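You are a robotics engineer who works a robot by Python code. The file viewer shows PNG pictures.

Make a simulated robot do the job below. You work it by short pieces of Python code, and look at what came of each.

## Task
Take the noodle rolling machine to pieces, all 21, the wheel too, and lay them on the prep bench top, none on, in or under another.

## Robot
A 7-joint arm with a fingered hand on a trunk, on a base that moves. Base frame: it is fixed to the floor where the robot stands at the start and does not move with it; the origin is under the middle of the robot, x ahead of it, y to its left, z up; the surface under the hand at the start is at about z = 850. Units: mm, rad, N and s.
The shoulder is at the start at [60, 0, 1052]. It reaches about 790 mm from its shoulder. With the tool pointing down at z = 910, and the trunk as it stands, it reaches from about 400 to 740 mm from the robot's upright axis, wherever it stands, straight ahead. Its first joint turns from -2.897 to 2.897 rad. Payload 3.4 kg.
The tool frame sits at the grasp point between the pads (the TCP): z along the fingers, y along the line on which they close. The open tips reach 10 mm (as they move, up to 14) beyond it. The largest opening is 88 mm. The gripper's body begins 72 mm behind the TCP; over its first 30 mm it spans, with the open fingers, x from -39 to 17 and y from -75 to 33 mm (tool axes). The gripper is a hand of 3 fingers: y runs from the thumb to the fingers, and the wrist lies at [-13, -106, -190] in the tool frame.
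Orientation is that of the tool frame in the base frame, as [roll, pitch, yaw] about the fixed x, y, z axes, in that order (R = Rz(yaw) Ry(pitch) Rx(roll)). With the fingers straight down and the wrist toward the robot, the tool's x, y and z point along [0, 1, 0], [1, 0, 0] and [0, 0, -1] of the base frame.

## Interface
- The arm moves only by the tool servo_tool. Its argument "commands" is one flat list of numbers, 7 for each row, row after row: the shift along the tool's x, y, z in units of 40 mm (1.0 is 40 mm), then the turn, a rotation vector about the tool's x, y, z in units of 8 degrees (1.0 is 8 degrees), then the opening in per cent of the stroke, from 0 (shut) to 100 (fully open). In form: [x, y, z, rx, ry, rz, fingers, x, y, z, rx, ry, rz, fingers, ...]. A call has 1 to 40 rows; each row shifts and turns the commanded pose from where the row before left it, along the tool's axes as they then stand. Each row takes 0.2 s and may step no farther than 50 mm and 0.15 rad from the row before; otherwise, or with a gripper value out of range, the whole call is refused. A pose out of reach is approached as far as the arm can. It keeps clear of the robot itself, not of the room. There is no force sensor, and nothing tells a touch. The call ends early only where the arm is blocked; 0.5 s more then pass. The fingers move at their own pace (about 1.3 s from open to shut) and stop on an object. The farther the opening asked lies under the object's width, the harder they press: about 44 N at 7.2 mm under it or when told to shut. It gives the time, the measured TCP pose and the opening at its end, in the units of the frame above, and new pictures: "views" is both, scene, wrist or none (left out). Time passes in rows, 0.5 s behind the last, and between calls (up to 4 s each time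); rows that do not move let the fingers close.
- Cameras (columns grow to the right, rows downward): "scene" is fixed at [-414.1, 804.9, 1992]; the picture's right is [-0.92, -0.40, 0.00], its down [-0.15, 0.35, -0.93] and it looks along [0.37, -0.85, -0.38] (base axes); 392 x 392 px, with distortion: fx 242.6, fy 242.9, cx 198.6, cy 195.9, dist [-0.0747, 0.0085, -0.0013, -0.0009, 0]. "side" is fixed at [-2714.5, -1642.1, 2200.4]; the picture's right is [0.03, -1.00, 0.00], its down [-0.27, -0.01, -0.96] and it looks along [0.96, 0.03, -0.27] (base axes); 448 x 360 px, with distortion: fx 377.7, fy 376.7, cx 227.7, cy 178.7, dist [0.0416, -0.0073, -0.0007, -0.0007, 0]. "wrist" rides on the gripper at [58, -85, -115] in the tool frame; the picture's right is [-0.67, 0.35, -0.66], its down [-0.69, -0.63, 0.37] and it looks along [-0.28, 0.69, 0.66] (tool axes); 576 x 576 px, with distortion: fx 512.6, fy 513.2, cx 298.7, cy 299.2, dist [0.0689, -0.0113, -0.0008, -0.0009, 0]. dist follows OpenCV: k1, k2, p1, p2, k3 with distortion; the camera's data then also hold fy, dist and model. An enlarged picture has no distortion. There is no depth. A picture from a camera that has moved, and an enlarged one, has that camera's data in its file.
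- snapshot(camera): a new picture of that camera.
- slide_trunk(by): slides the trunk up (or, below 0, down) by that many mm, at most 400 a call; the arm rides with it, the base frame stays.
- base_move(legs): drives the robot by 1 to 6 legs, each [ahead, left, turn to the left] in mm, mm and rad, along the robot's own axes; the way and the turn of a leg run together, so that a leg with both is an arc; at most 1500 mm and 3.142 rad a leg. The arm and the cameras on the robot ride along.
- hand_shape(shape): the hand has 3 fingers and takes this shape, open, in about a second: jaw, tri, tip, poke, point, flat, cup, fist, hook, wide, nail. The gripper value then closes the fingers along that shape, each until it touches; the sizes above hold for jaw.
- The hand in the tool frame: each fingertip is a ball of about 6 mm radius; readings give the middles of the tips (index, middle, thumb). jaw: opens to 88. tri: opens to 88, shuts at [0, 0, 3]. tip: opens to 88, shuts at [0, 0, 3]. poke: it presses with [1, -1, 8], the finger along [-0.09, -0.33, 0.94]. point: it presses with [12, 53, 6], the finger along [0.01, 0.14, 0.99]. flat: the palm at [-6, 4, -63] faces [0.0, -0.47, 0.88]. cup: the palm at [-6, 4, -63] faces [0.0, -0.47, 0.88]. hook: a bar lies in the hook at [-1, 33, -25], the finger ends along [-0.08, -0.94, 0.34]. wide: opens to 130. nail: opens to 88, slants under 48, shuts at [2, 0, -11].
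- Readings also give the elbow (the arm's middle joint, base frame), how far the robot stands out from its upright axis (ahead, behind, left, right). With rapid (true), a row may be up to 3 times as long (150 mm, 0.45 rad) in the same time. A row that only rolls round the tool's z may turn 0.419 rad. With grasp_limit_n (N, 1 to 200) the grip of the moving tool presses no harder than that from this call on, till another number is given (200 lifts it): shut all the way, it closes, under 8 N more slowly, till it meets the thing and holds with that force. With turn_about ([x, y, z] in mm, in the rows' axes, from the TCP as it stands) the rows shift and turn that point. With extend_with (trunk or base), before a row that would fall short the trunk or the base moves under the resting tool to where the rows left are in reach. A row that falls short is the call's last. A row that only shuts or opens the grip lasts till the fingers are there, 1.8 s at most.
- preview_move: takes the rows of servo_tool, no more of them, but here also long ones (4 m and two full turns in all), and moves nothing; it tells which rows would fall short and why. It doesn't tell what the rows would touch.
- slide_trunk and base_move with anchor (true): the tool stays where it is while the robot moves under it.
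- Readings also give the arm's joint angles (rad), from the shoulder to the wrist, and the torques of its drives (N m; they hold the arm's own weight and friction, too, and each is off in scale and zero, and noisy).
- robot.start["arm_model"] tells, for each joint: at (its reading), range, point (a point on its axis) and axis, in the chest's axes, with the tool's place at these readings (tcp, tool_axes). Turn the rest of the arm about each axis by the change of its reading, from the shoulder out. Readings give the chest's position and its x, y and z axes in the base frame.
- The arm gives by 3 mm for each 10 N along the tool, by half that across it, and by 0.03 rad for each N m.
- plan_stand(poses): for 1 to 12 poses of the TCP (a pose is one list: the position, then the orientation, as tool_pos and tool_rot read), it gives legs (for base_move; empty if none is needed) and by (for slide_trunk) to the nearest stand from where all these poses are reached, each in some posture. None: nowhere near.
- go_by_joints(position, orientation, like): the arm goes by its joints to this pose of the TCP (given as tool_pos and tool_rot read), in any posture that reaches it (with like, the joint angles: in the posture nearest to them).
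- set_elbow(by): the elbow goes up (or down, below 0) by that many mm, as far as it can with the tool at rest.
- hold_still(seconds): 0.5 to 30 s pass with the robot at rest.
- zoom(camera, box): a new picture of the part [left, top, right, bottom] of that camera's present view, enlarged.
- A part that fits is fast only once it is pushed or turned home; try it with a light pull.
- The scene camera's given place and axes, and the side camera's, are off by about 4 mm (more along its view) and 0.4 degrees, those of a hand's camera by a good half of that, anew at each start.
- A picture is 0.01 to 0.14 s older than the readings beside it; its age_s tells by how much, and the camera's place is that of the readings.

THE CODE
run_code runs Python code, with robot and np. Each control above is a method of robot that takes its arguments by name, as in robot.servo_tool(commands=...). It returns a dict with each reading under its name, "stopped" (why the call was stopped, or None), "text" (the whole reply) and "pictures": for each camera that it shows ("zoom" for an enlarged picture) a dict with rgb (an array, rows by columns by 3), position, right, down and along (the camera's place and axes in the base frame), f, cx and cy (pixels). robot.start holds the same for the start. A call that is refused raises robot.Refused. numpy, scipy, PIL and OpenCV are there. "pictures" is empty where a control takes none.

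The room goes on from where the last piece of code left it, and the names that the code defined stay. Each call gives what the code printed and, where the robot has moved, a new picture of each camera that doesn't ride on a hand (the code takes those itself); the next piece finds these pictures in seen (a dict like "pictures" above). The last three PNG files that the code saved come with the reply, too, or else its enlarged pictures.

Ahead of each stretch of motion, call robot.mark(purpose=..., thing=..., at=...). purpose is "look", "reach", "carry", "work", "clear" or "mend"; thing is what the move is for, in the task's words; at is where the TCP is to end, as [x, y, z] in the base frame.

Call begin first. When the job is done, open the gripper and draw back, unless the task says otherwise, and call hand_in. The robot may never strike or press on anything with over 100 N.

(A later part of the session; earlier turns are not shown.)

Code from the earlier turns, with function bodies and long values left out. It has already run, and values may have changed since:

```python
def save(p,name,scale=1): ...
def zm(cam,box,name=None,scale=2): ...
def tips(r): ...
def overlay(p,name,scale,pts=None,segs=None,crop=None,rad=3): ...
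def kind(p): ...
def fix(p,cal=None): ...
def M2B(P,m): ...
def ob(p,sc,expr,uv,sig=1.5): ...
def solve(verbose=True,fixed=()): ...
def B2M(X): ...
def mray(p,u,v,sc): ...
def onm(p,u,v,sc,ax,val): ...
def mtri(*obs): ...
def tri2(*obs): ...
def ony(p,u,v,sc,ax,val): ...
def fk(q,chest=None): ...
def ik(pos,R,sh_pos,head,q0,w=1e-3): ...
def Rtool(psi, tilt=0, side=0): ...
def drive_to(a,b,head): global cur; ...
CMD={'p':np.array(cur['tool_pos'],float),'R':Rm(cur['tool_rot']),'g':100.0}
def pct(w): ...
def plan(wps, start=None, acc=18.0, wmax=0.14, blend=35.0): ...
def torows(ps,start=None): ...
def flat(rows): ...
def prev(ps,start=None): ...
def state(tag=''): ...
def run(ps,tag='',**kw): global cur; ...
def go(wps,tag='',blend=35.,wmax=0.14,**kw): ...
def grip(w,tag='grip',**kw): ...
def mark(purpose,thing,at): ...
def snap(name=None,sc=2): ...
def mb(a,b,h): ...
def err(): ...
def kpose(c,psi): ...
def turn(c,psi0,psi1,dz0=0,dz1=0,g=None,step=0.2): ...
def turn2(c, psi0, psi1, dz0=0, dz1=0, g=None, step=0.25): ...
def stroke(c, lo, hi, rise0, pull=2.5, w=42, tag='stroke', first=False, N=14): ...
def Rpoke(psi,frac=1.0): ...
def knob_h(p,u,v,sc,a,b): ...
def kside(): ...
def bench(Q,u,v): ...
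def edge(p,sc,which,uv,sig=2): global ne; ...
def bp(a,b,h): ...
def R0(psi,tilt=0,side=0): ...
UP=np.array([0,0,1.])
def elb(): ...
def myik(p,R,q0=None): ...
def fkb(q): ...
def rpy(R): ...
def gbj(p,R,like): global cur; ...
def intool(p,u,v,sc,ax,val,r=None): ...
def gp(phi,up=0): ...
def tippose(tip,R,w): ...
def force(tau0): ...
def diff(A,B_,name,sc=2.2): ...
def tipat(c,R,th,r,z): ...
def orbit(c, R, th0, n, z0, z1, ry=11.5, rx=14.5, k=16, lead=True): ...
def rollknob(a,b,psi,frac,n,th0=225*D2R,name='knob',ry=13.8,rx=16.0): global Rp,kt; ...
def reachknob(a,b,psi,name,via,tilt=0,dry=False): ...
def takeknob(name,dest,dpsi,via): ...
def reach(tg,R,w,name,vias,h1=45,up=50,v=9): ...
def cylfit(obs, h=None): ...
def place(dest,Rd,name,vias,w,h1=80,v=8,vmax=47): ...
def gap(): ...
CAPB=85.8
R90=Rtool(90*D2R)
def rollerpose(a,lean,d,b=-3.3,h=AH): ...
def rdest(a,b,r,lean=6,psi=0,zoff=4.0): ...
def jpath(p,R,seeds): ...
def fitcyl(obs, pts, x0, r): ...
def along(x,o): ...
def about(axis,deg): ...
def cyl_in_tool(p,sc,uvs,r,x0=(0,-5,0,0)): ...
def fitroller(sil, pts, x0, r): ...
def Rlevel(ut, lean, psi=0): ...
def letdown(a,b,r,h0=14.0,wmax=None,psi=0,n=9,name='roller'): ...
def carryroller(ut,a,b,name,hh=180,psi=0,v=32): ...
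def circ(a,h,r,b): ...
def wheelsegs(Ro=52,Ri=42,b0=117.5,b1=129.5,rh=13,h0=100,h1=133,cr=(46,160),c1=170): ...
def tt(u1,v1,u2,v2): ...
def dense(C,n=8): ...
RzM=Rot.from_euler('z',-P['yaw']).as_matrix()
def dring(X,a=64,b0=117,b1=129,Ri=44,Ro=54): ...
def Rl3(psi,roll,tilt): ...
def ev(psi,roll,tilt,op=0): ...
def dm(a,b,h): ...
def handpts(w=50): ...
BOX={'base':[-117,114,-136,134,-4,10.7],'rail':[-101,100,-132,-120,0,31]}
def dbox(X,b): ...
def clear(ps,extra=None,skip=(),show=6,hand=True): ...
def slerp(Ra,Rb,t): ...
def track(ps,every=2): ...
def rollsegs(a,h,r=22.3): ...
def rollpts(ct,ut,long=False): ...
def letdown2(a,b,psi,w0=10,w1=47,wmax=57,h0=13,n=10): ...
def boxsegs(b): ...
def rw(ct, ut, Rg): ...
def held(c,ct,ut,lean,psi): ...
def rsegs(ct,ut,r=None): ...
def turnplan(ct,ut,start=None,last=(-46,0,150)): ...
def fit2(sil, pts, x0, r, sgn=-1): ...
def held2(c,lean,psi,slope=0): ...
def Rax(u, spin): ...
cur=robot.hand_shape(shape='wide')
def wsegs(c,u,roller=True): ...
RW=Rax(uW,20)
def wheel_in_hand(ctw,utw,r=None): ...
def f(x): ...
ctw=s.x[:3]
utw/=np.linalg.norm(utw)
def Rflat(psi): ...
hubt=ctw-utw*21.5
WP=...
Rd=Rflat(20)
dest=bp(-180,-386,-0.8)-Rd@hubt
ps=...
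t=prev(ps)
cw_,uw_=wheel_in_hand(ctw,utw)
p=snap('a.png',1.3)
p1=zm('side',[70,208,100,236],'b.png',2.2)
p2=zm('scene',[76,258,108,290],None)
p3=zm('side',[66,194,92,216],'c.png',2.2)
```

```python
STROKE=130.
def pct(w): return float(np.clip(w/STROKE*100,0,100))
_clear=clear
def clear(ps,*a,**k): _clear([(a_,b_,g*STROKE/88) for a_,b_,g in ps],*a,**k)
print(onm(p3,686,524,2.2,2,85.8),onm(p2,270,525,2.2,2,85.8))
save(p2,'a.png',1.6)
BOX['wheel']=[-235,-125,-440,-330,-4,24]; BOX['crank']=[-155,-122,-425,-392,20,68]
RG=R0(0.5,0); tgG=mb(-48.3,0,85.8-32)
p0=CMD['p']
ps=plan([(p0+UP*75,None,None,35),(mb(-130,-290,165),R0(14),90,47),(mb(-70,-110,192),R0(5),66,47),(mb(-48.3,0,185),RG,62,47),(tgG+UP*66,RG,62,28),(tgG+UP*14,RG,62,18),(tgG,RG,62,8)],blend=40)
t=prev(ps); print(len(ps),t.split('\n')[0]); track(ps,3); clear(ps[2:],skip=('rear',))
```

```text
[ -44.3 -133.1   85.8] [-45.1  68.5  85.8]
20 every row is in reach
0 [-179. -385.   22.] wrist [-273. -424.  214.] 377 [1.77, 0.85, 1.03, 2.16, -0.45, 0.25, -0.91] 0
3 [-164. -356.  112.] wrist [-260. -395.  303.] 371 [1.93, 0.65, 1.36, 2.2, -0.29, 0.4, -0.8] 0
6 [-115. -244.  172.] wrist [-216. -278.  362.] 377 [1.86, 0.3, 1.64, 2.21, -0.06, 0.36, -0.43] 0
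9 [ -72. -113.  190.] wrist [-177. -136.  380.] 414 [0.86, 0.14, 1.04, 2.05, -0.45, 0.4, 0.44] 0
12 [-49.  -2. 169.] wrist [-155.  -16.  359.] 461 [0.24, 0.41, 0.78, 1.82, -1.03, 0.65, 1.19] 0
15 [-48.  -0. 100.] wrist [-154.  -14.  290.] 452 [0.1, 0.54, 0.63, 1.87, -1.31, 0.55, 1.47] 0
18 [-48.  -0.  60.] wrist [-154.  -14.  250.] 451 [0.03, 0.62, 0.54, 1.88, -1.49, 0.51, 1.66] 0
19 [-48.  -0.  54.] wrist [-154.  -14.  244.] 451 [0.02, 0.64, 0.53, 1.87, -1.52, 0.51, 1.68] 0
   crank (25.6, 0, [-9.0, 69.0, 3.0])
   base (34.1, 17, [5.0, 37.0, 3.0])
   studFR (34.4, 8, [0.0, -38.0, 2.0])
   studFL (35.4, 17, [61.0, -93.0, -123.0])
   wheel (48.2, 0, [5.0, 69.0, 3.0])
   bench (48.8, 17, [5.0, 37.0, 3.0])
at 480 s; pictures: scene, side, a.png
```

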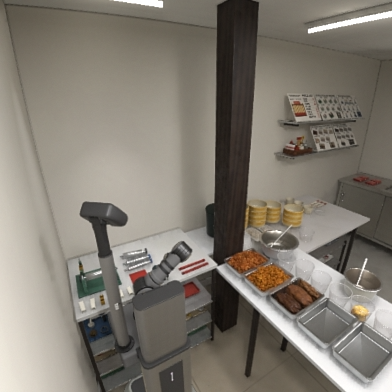

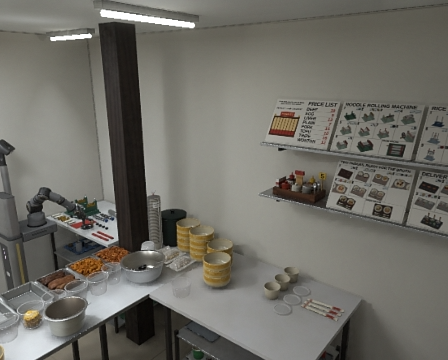

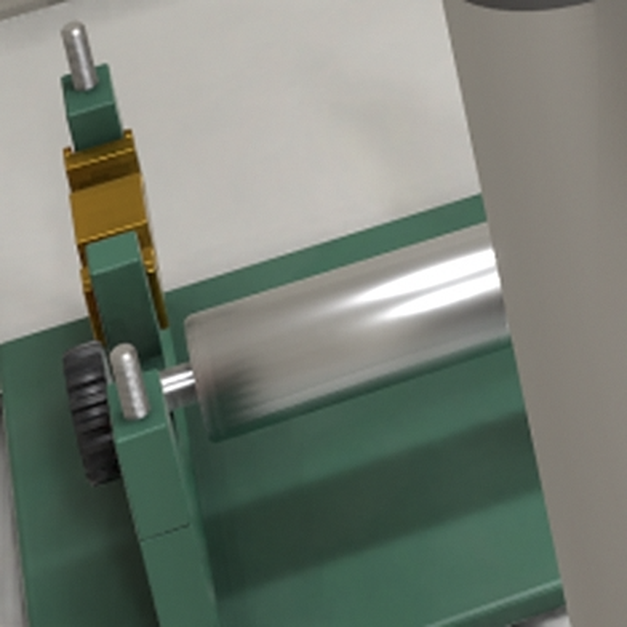

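```python
tgG=mb(-47.6,0,85.8-32); RG=R0(0,0)
ps=plan([(p0+UP*72,None,None,35),(mb(-115,-300,150),R0(16,12),90,47),(mb(-48,-130,188),R0(8,16),66,47),(mb(-44,-5,182),R0(1,6),62,47),(tgG+UP*66,RG,62,28),(tgG+UP*14,RG,62,18),(tgG,RG,62,8)],blend=40)
t=prev(ps); print(len(ps),t.split('\n')[0]); track(ps,3); clear(ps[2:],skip=('rear',),show=3); assert t.startswith('every')
mark('reach','rear smooth roller',tgG); run(ps,'reach'); print(cur['fingertips'],elb())
TAU0=np.array(cur['joint torques'])
p=snap(); overlay(fix(p),'a.png',1.5,pts=list(tips(cur)),segs=[circ(-45,85.8,22.3,b_) for b_ in (69,20)])
p1=zm('side',[62,190,98,220],'b.png',2)
```

```text
20 every row is in reach
0 [-179. -385.   22.] wrist [-273. -424.  214.] 377 [1.77, 0.85, 1.03, 2.16, -0.45, 0.25, -0.91] 0
3 [-157. -355.  108.] wrist [-239. -391.  306.] 387 [1.8, 0.6, 1.27, 2.14, -0.3, 0.45, -0.74] 0
6 [ -94. -247.  162.] wrist [-149. -274.  371.] 441 [1.22, 0.38, 1.1, 1.93, -0.29, 0.66, -0.22] 0
9 [ -50. -120.  186.] wrist [-100. -140.  397.] 491 [0.63, 0.45, 0.9, 1.68, -0.51, 0.83, 0.34] 0
12 [-45.  -6. 167.] wrist [-135.  -20.  365.] 479 [0.18, 0.44, 0.7, 1.73, -0.85, 0.69, 0.99] 0
15 [-48.  -0. 100.] wrist [-154.  -13.  290.] 453 [-0.01, 0.51, 0.49, 1.87, -1.23, 0.51, 1.45] 0
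18 [-48.   0.  60.] wrist [-154.  -13.  250.] 451 [-0.09, 0.59, 0.4, 1.87, -1.42, 0.46, 1.64] 0
19 [-48.   0.  54.] wrist [-154.  -13.  244.] 452 [-0.1, 0.61, 0.39, 1.87, -1.45, 0.45, 1.67] 0
   crank (26.3, 0, [-9.0, 69.0, 3.0])
   base (34.1, 17, [5.0, 37.0, 3.0])
   studFL (34.2, 17, [61.0, -93.0, -123.0])
reach t 485.3 M [-48.1  -0.8  54.1] err [-0.5 -0.8  0.3] rot mrad [-0.   0.4  3.5] w 62.8 stop None q [-0.08, 0.61, 0.42, 1.87, -1.46, 0.46, 1.67] tau [0.11, -9.5, 1.24, -4.19, -0.29, -0.13, 0.09]
[[5.4, 36.9, 3.0], [-8.4, 37.0, 2.7], [0.1, -38.5, 2.3]] [-333.6 -156.9  453.3]
at 485 s; pictures: scene, side, a.png, b.png
```

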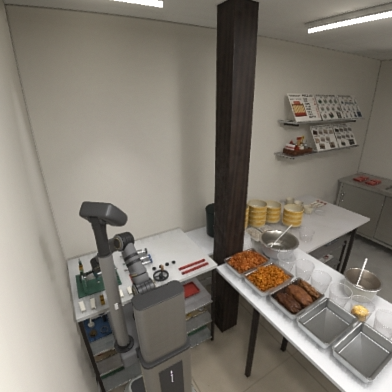

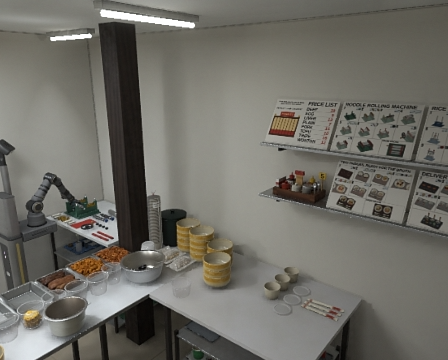

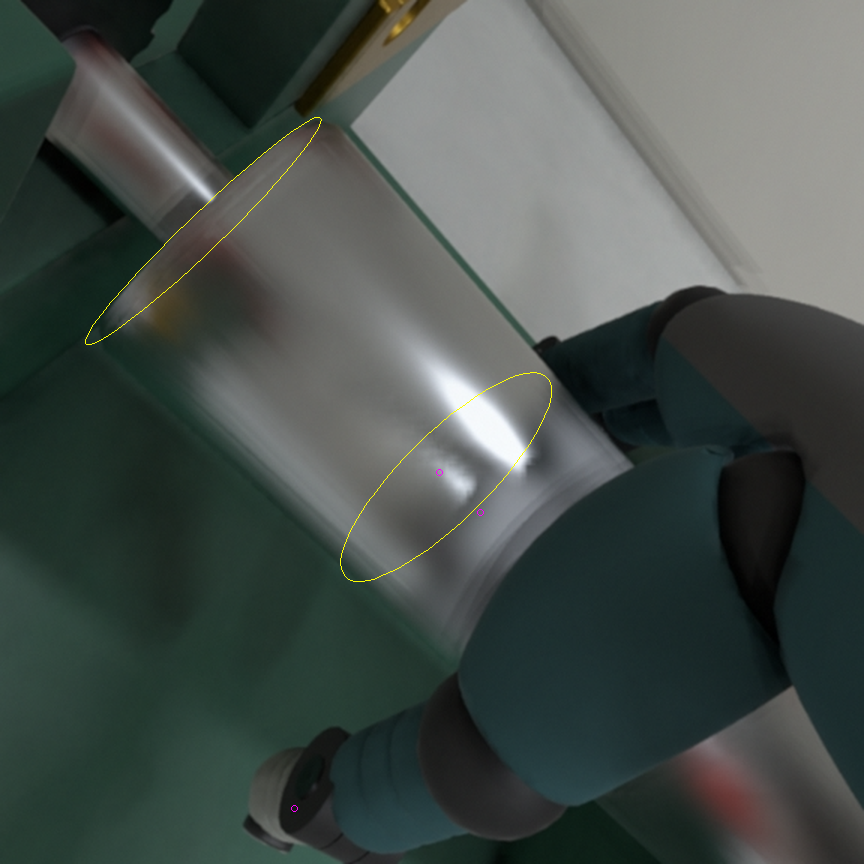

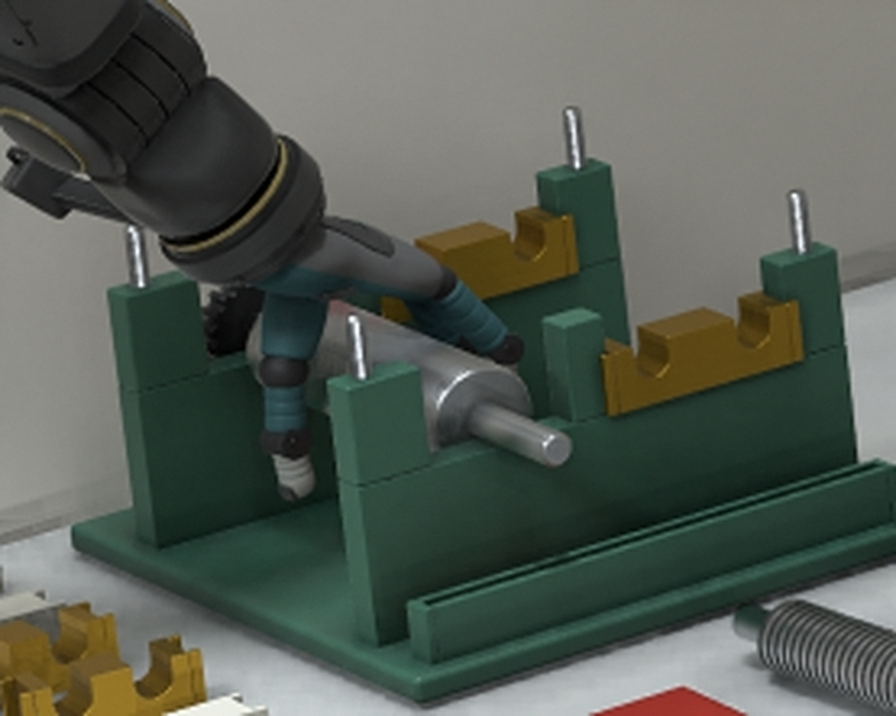

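```python
grip(0,'close',grasp_limit_n=200); print(cur['fingertips'],force(TAU0))
mark('carry','rear smooth roller',bp(40,-550,12))
p0=CMD['p']
go([(p0+UP*16,None,None,8),(p0+UP*85,None,None,18)],'lift',blend=5); print(cur['fingertips'],force(TAU0))
p=snap('a.png',1.6)
p1=zm('side',[60,180,96,210],'b.png',2)
p2=zm('scene',[70,248,110,288],'c.png',2)
```

```text
close t 488.7 M [-47.2   1.3  52.7] err [ 0.4  1.3 -1.1] rot mrad [-0.   4.6  3.5] w 15.7 stop None q [-0.08, 0.61, 0.42, 1.87, -1.46, 0.46, 1.67] tau [0.11, -14.53, 2.2, -7.61, -0.54, 0.04, 0.09]
[[3.9, 9.1, -1.4], [-7.8, 1.8, -0.3], [0.5, -7.5, 0.3]] [-0.7 -0.4 11.1]
lift t 490.7 M [-47.6   0.1 139.5] err [-0.   0.1  0.7] rot mrad [-0.   2.6  3.5] w 15.7 stop None q [0.07, 0.43, 0.58, 1.84, -1.06, 0.56, 1.26] tau [0.07, -12.85, 2.38, -8.69, -0.59, -0.53, 0.07]
[[3.9, 9.1, -1.4], [-7.8, 1.8, -0.3], [0.5, -7.5, 0.3]] [2.6 1.2 7.8]
at 491 s; pictures: scene, side, a.png, b.png, c.png
```

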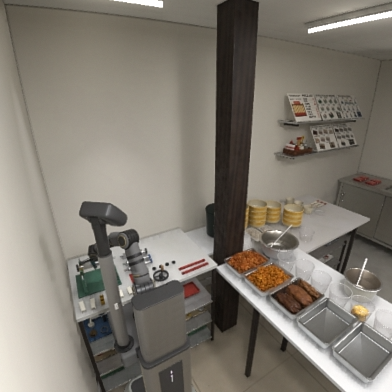

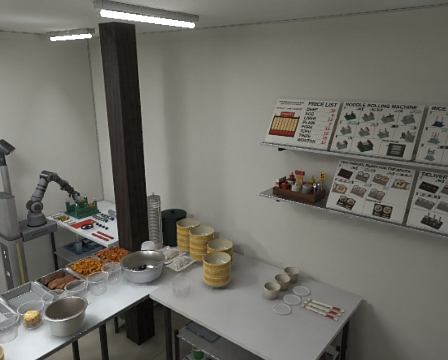

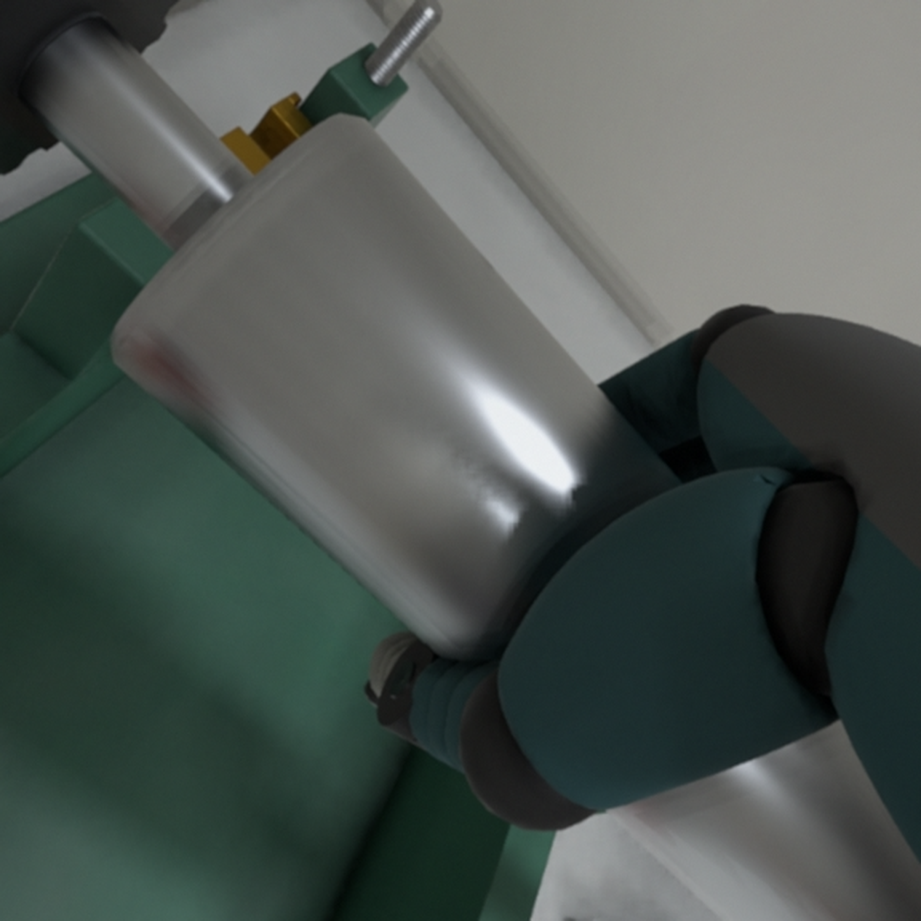

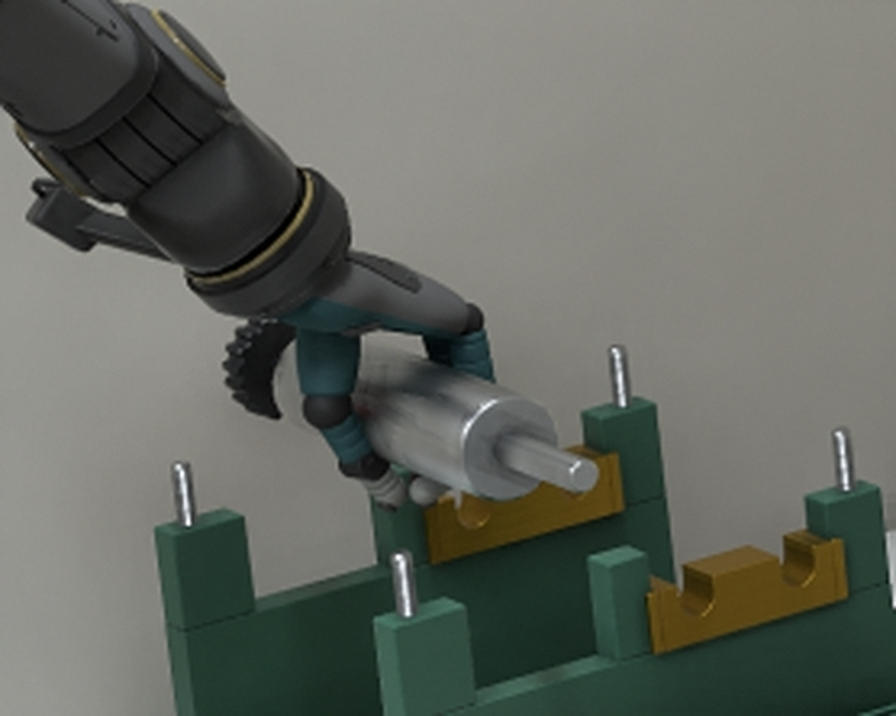

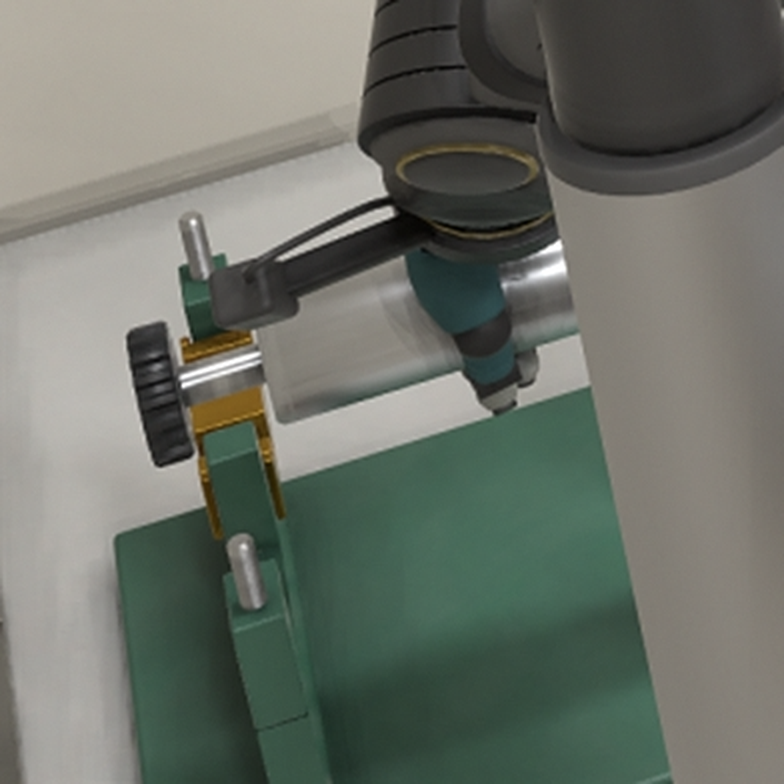

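```python
sil=[(p,u,v,1.6) for u,v in [(371,124),(485,254),(599,385),(682,483),(122,373),(270,503),(415,634),(607,813),(720,914)]]+[(p2,330,409,2),(p2,570,333,2),(p1,430,369,2),(p1,440,479,2)]
ct,ut=fitroller(sil,[((p1,584,473,2),-129),((p2,262,366,2),73),((p2,183,390,2),99)],[-45,-3,175,0,0],22.3)
def rollpts2(ct,ut):
    S=[(s,23.5) for s in np.linspace(-55,100,10)]+[(s,8) for s in (-80,-95,-110,-123)]
    return np.array([[*(ct+ut*s),r] for s,r in S])
BOX.pop('rear',None)
dest=bp(25,-565,30); Rl=Rlevel(ut,0,-33)
ps=plan([(mb(-30,-70,165),Rlevel(ut,0,-2),None,28),(mb(-10,-270,160),Rlevel(ut,0,-12),None,38),(mb(15,-510,120),Rlevel(ut,0,-30),None,38),(dest+UP*35,Rl,None,28),(dest,Rl,None,14)],blend=50,wmax=0.1)
t=prev(ps); print(len(ps),t.split('\n')[0]); track(ps,4); clear(ps,rollpts2(ct,ut))
clear([(bp(25,-565,11),R0(-33),pct(58))],show=3)
```

```text
M [-42.9  -4.6 174.6] [-0.002, 1.0, -0.009] res [ 0.7  0.9  0.8  0.4  0.1 -0.1 -0.1  0.2 -0.3 -0.3 -0.5 -5.3  0.1 -0.3  0.2  0.3  0.4  1.6  0.7 -0.6  1.5 -0.7] 
tool [ -4.7   4.7 -35.2] [1.0, 0.002, 0.009]
22 every row is in reach
0 [-46.  -8. 142.] wrist [-152.  -20.  332.] 455 [0.08, 0.42, 0.58, 1.85, -1.06, 0.55, 1.25] 0
4 [ -25. -117.  164.] wrist [-132. -124.  354.] 450 [0.41, 0.33, 0.63, 1.89, -0.82, 0.46, 0.89] 0
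8 [ -11. -263.  159.] wrist [-117. -256.  349.] 462 [0.75, 0.4, 0.65, 1.83, -0.65, 0.39, 0.55] 0
12 [   4. -407.  137.] wrist [ -99. -380.  327.] 508 [0.9, 0.63, 0.58, 1.57, -0.65, 0.43, 0.41] 0
16 [  19. -531.   98.] wrist [ -80. -489.  288.] 570 [0.94, 0.97, 0.53, 1.12, -0.64, 0.53, 0.28] 0
20 [  25. -565.   34.] wrist [ -72. -520.  224.] 594 [0.91, 1.2, 0.51, 0.89, -0.66, 0.51, 0.23] 0
21 [  25. -565.   26.] wrist [ -72. -520.  216.] 594 [0.91, 1.22, 0.5, 0.88, -0.66, 0.5, 0.23] 0
   bench (20.9, 21, [-9.0, 6.0, 3.0])
   postCR (33.5, 2, [-9.0, 6.0, 3.0])
   studFL (36.0, 0, [95.0, 5.0, -34.0])
   postCL (37.3, 0, [95.0, 5.0, -34.0])
   studFR (37.6, 0, [-60.0, 5.0, -36.0])
   postFL (42.8, 0, [95.0, 5.0, -34.0])
   bench (2.0, 0, [5.0, 35.0, 3.0])
   knobs (40.2, 0, [1.0, -41.0, -11.0])
   cutters (96.8, 0, [61.0, -93.0, -123.0])
at 491 s; pictures: scene, side
```

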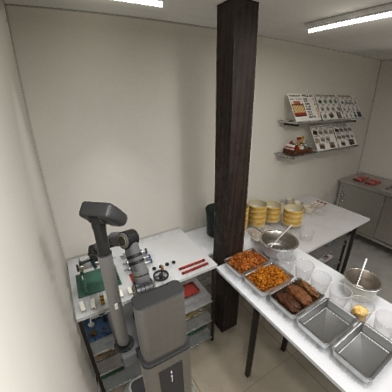

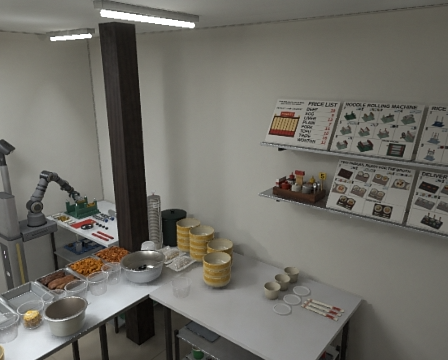

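```python
assert t.startswith('every')
run(ps,'carry'); print(cur['fingertips'],elb())
p=snap(); overlay(fix(p),'a.png',1.4,segs=rsegs(ct,-ut)[:3])
p2=zm('scene',[150,232,205,287],None); overlay(fix(p2),'b.png',2.2,segs=rsegs(ct,-ut)[:3])
```

```text
carry t 496.4 M [  24.7 -564.    26.6] err [-0.3  1.   0.6] rot mrad [-0.7 -1.4 -0.5] w 16.2 stop None q [0.89, 1.21, 0.47, 0.9, -0.62, 0.49, 0.22] tau [0.36, -20.28, 3.03, -8.23, -0.03, -1.45, 0.16]
[[7.3, 8.4, -0.6], [-8.1, 0.7, -1.5], [1.0, -6.6, -0.3]] [-328.  -374.6  322.1]
at 496 s; pictures: scene, side, a.png, b.png
```

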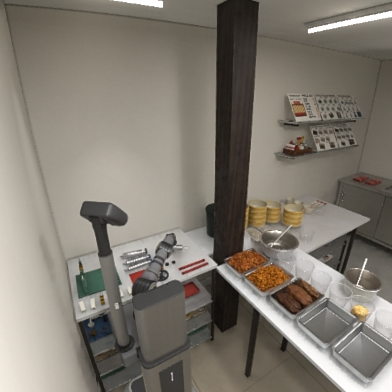

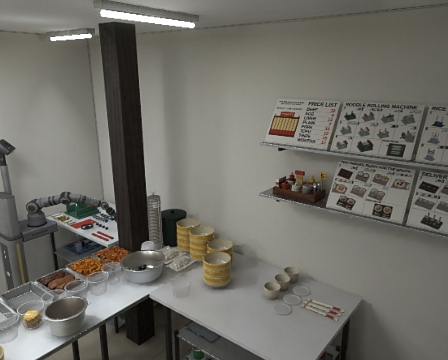

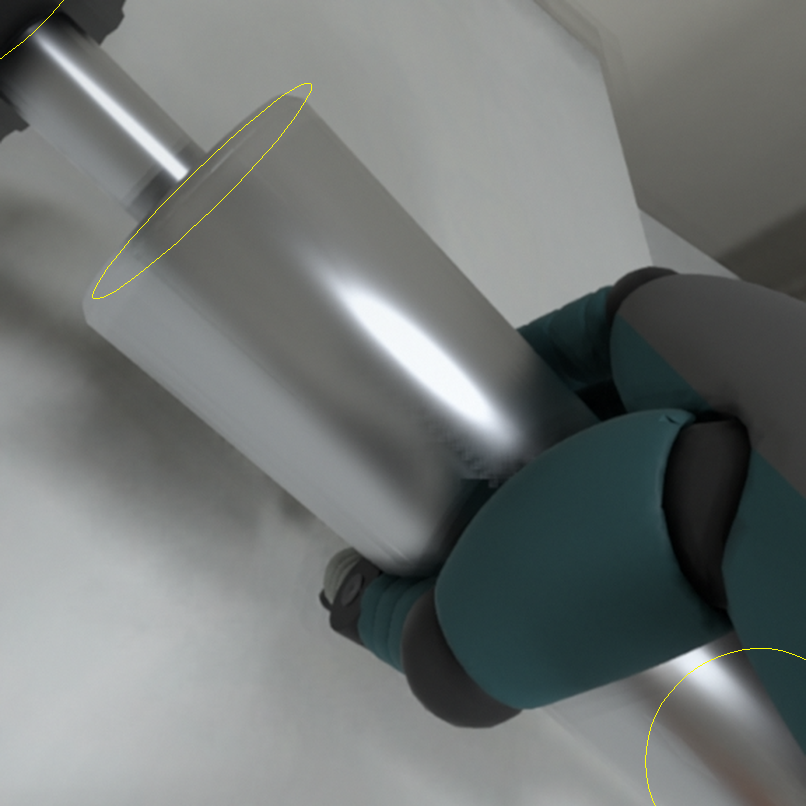

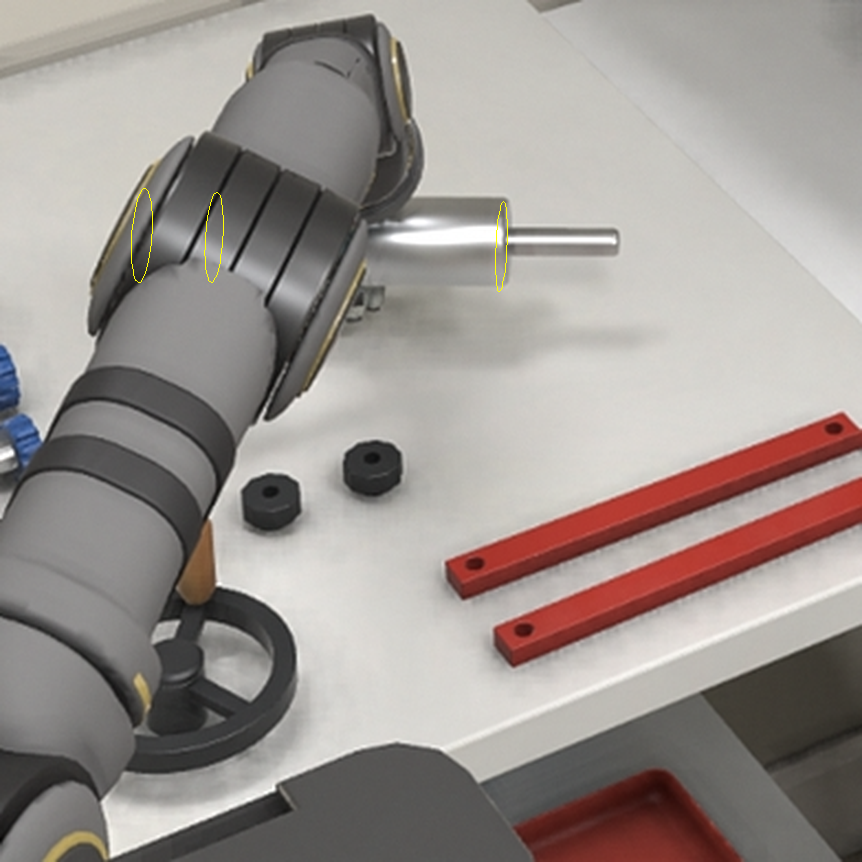

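```python
letdown2(25,-565,-33)
p=snap('a.png',1.3); p2=zm('scene',[150,232,205,287],'b.png',2); pb=snap(); print(np.abs(p['rgb'].astype(float)-pb['rgb']).mean()); diff(p,pb,'c.png',1.2)
```

```text
letdown t 500.4 M [  24.5 -564.8    7.7] err [-0.5  0.2  0.2] rot mrad [-2.5 -0.2  2.4] w 57.7 stop None q [0.89, 1.26, 0.49, 0.86, -0.7, 0.48, 0.25] tau [-0.46, -13.84, 2.41, -5.13, -0.01, -0.42, 0.03]
[[4.8, 33.6, 2.7], [-10.4, 34.3, 2.3], [0.2, -34.6, 3.2]]
3.3332630047582303
at 500 s; pictures: scene, side, a.png, b.png, c.png
```

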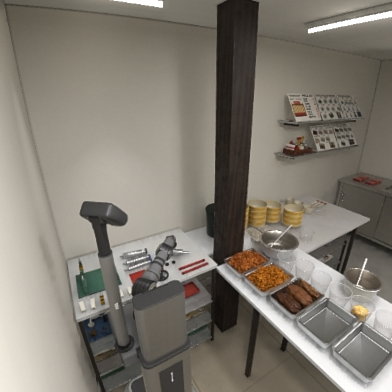

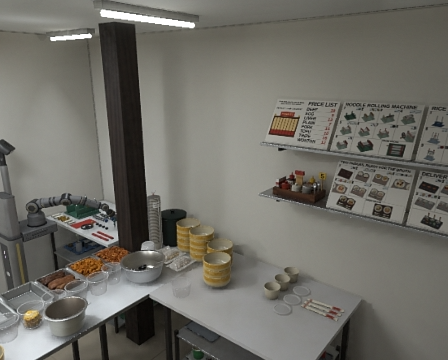

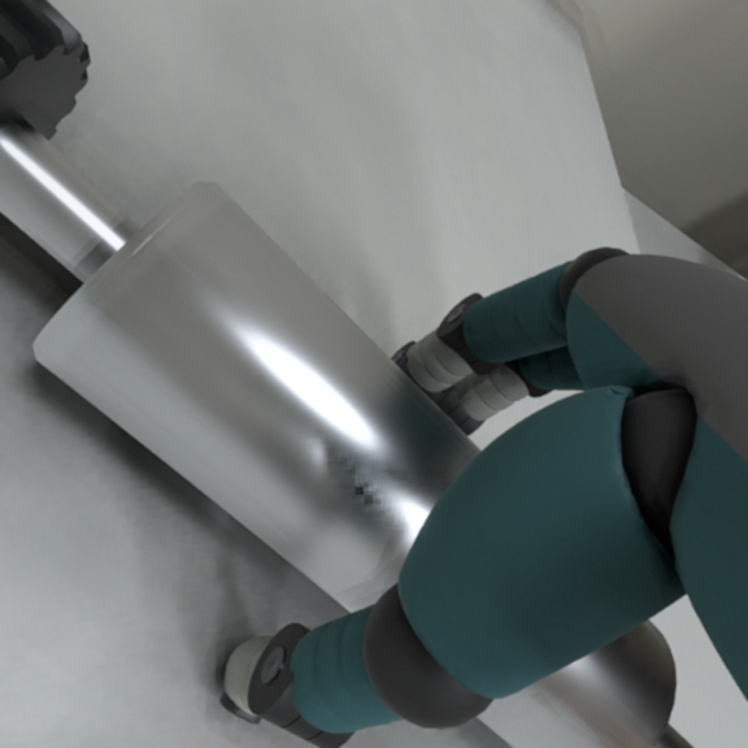

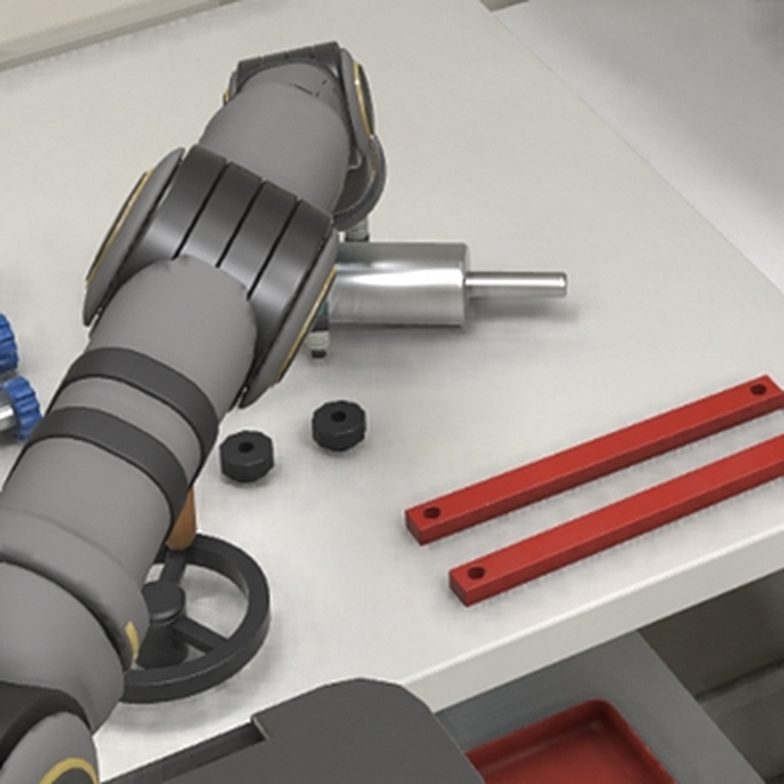

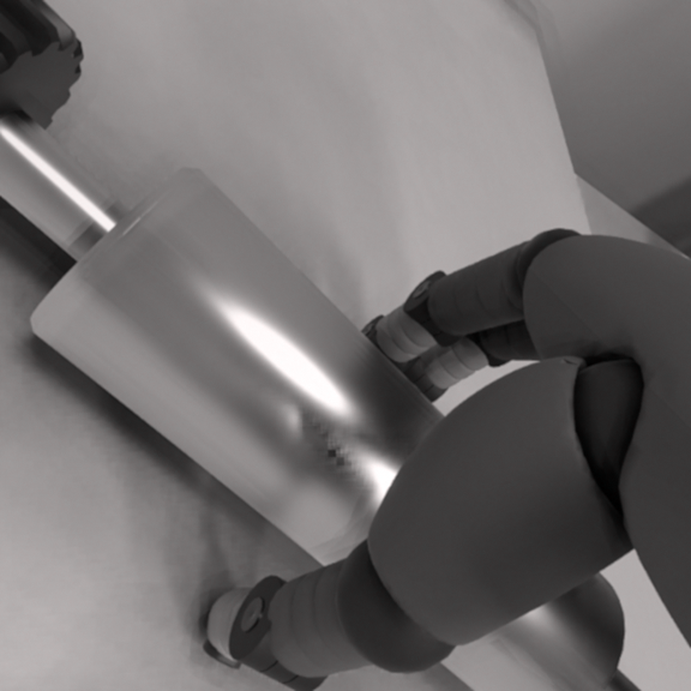

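```python
BOX['smooth2']=[-10,105,-640,-460,-4,43]
tg=mb(41.0,-CAPB,92)
p0=CMD['p']
ps=plan([(p0+UP*52,None,None,30),(mb(10,-440,135),R0(0),50,47),(mb(25,-220,165),R0(62),38,47),(tg+UP*62,R90,36,47),(tg+UP*14,R90,36,20),(tg,R90,36,8)],blend=45)
t=prev(ps); print(len(ps),t.split('\n')[0]); track(ps,4); clear(ps[2:],skip=('brgR',),show=4); assert t.startswith('every')
mark('clear','rear smooth roller',p0+UP*52); mark('reach','back-right bearing block',tg); run(ps,'reach')
p=snap('a.png',1.4); p1=zm('side',[72,190,102,216],'b.png',2)
```

```text
23 every row is in reach
0 [  25. -565.   16.] wrist [ -71. -518.  206.] 594 [0.9, 1.23, 0.49, 0.89, -0.69, 0.48, 0.26] 0
4 [  16. -493.  103.] wrist [ -90. -480.  293.] 556 [1.09, 0.97, 0.76, 1.23, -0.63, 0.54, -0.05] 0
8 [  14. -379.  143.] wrist [ -83. -423.  333.] 539 [1.2, 0.97, 1.1, 1.37, -0.56, 0.71, -0.51] 0
12 [  22. -268.  159.] wrist [ -39. -356.  349.] 558 [1.04, 1.1, 1.27, 1.27, -0.55, 0.98, -0.87] 0
16 [  35. -134.  158.] wrist [  29. -241.  348.] 603 [0.61, 1.25, 1.31, 0.91, -0.57, 1.3, -1.18] 0
20 [ 41. -86. 106.] wrist [  54. -192.  296.] 620 [0.41, 1.38, 1.28, 0.71, -0.6, 1.35, -1.35] 0
22 [ 41. -86.  92.] wrist [  54. -192.  282.] 620 [0.41, 1.41, 1.27, 0.72, -0.61, 1.33, -1.36] 0
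   wallR (12.7, 20, [5.0, 24.0, 3.0])
   smooth2 (14.6, 0, [5.0, 34.0, 3.0])
   postBR (28.6, 20, [-9.0, 24.0, 3.0])
   postCR (31.3, 20, [5.0, 24.0, 3.0])
reach t 505.5 M [ 39.6 -84.4  93.2] err [-1.4  1.4  1.2] rot mrad [-5.6  2.  -1.3] w 36.2 stop None q [0.39, 1.4, 1.24, 0.7, -0.58, 1.34, -1.37] tau [-0.18, -13.05, 3.68, -2.01, 0.41, -0.18, 0.03]
at 506 s; pictures: scene, side, a.png, b.png
```

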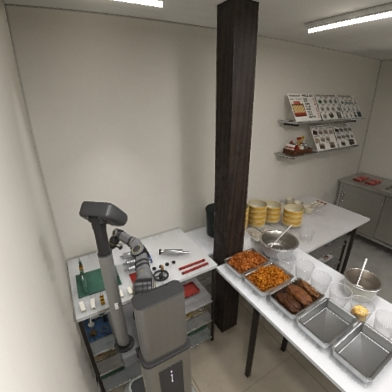

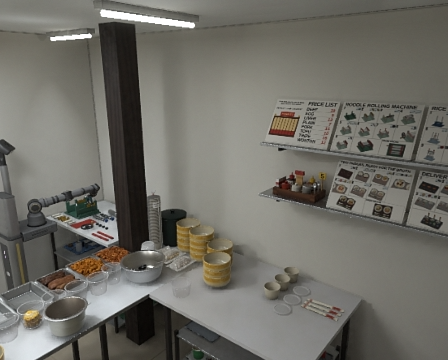

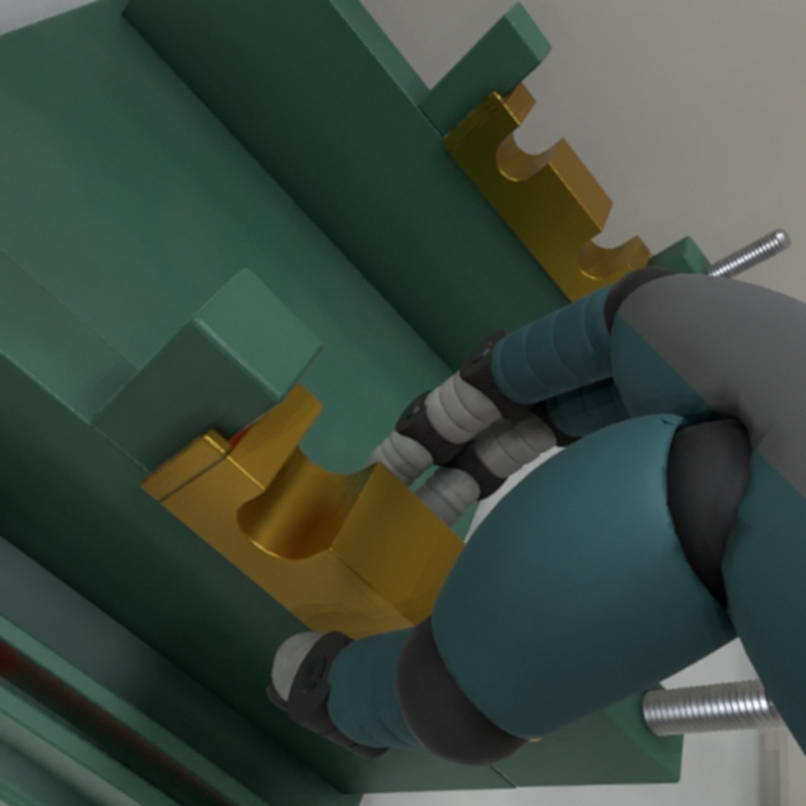

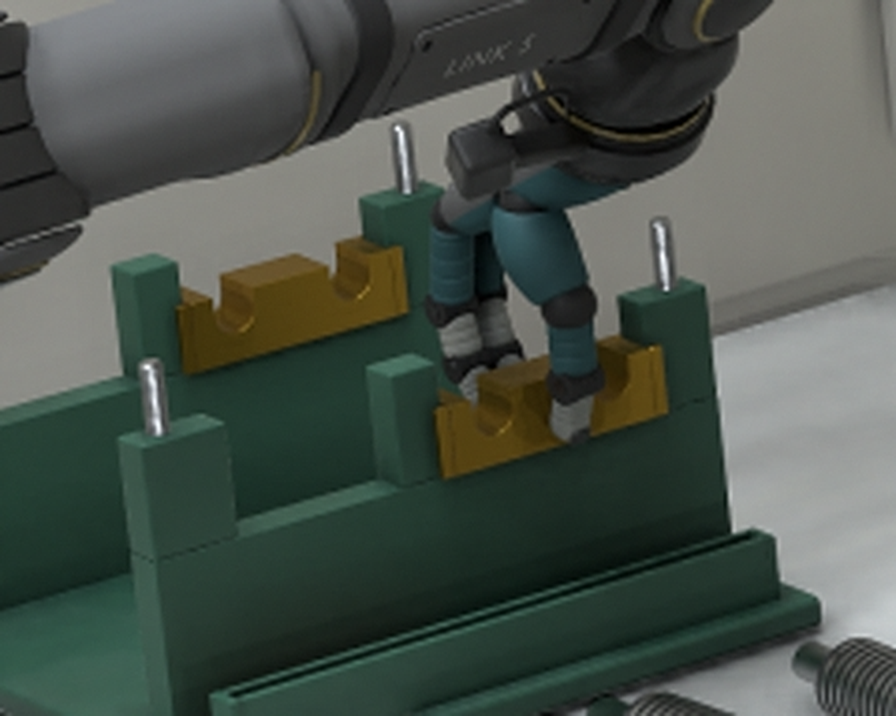

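```python
grip(0,'pinch',grasp_limit_n=22); print(cur['fingertips'],gap())
mark('carry','back-right bearing block',bp(-112,-600,14))
go([(CMD['p']+UP*54,None,None,11)],'lift'); print(cur['fingertips'],gap())
p=snap('a.png',1.4); p1=zm('side',[72,184,102,210],'b.png',2)
```

```text
pinch t 507.0 M [ 40.  -84.6  92.7] err [-1.   1.2  0.7] rot mrad [-3.6  2.  -3.3] w 16.6 stop None q [0.39, 1.4, 1.24, 0.7, -0.58, 1.34, -1.37] tau [-0.47, -14.16, 4.13, -2.0, 0.6, 0.06, 0.09]
[[7.3, 13.1, 2.9], [-9.2, 14.3, 3.3], [0.9, -15.7, 1.1]] 29.4
lift t 508.8 M [ 41.5 -84.6 146.1] err [0.5 1.2 0.1] rot mrad [-5.6  2.  -1.3] w 16.0 stop None q [0.35, 1.32, 1.25, 0.61, -0.54, 1.44, -1.34] tau [-0.37, -15.59, 4.18, -2.92, 0.8, -0.08, 0.07]
[[7.4, 13.2, 1.9], [-7.8, 14.2, 2.6], [0.2, -15.4, 1.9]] 29.1
at 509 s; pictures: scene, side, a.png, b.png
```

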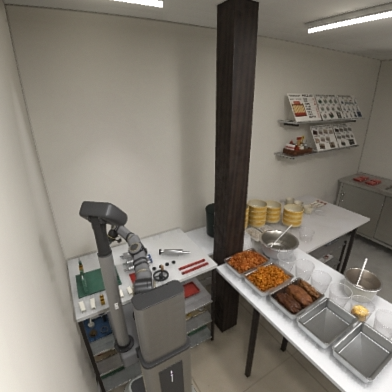

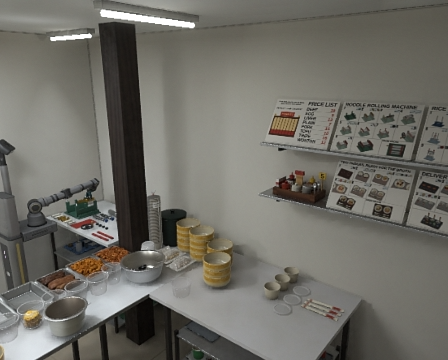

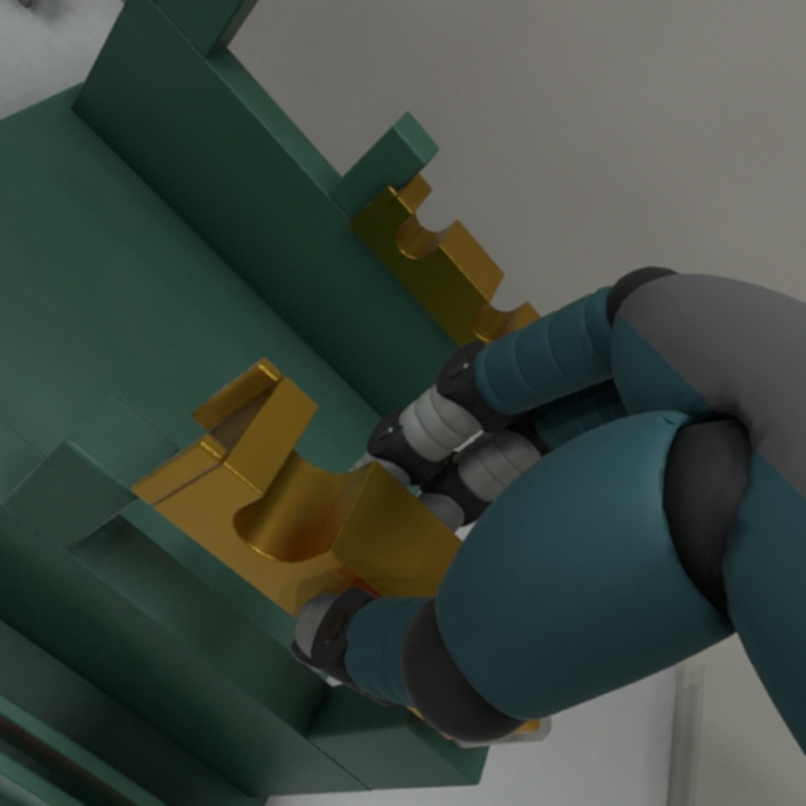

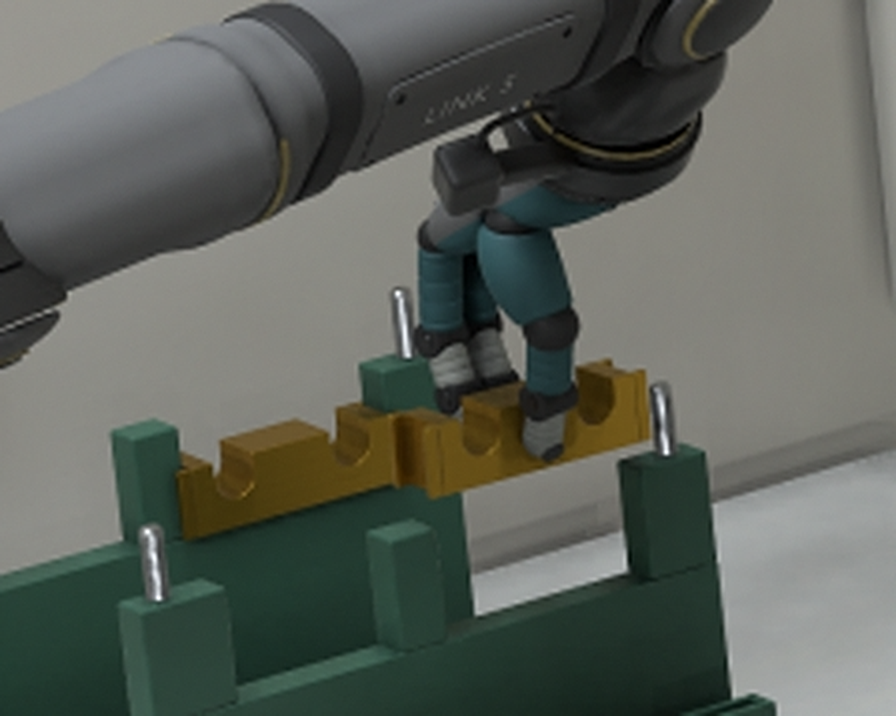

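```python
dest=bp(-108,-606,13.3); Rd=R0(0)
ps=plan([(mb(22,-150,158),R0(85),None,35),(mb(-40,-380,140),R0(42),None,45),(dest+UP*80,Rd,None,45),(dest+UP*14,Rd,None,28),(dest,Rd,None,8)],blend=50)
t=prev(ps); print(len(ps),t.split('\n')[0]); assert t.startswith('every')
BP_=np.array([[x,0,1,13] for x in np.linspace(-34,34,5)]); clear([(a_,b_,pct(20)) for a_,b_,c_ in ps],BP_,skip=('brgR','bench'),show=4)
run(ps,'place'); print(cur['fingertips'])
p=snap('a.png',1.3); p1=zm('side',[88,208,122,240],'b.png',2)
```

```text
19 every row is in reach
   studBR (7.8, 0, [-34.0, 0.0, 1.0])
   postCR (13.6, 0, [34.0, 0.0, 1.0])
   postBR (14.8, 0, [-34.0, 0.0, 1.0])
   knobs (17.9, 18, [34.0, 0.0, 1.0])
place t 513.2 M [-108.1 -606.8    9.3] err [-0.1 -0.8  0. ] rot mrad [-2.  -1.6  1.5] w 15.7 stop None q [1.5, 1.32, 0.98, 1.13, -0.54, 0.67, -0.85] tau [-0.21, -13.29, 5.05, -2.9, 0.32, -0.48, 0.08]
[[2.9, 13.3, 2.5], [-8.4, 13.7, 3.5], [-1.1, -14.4, 1.1]]
at 513 s; pictures: scene, side, a.png, b.png
```

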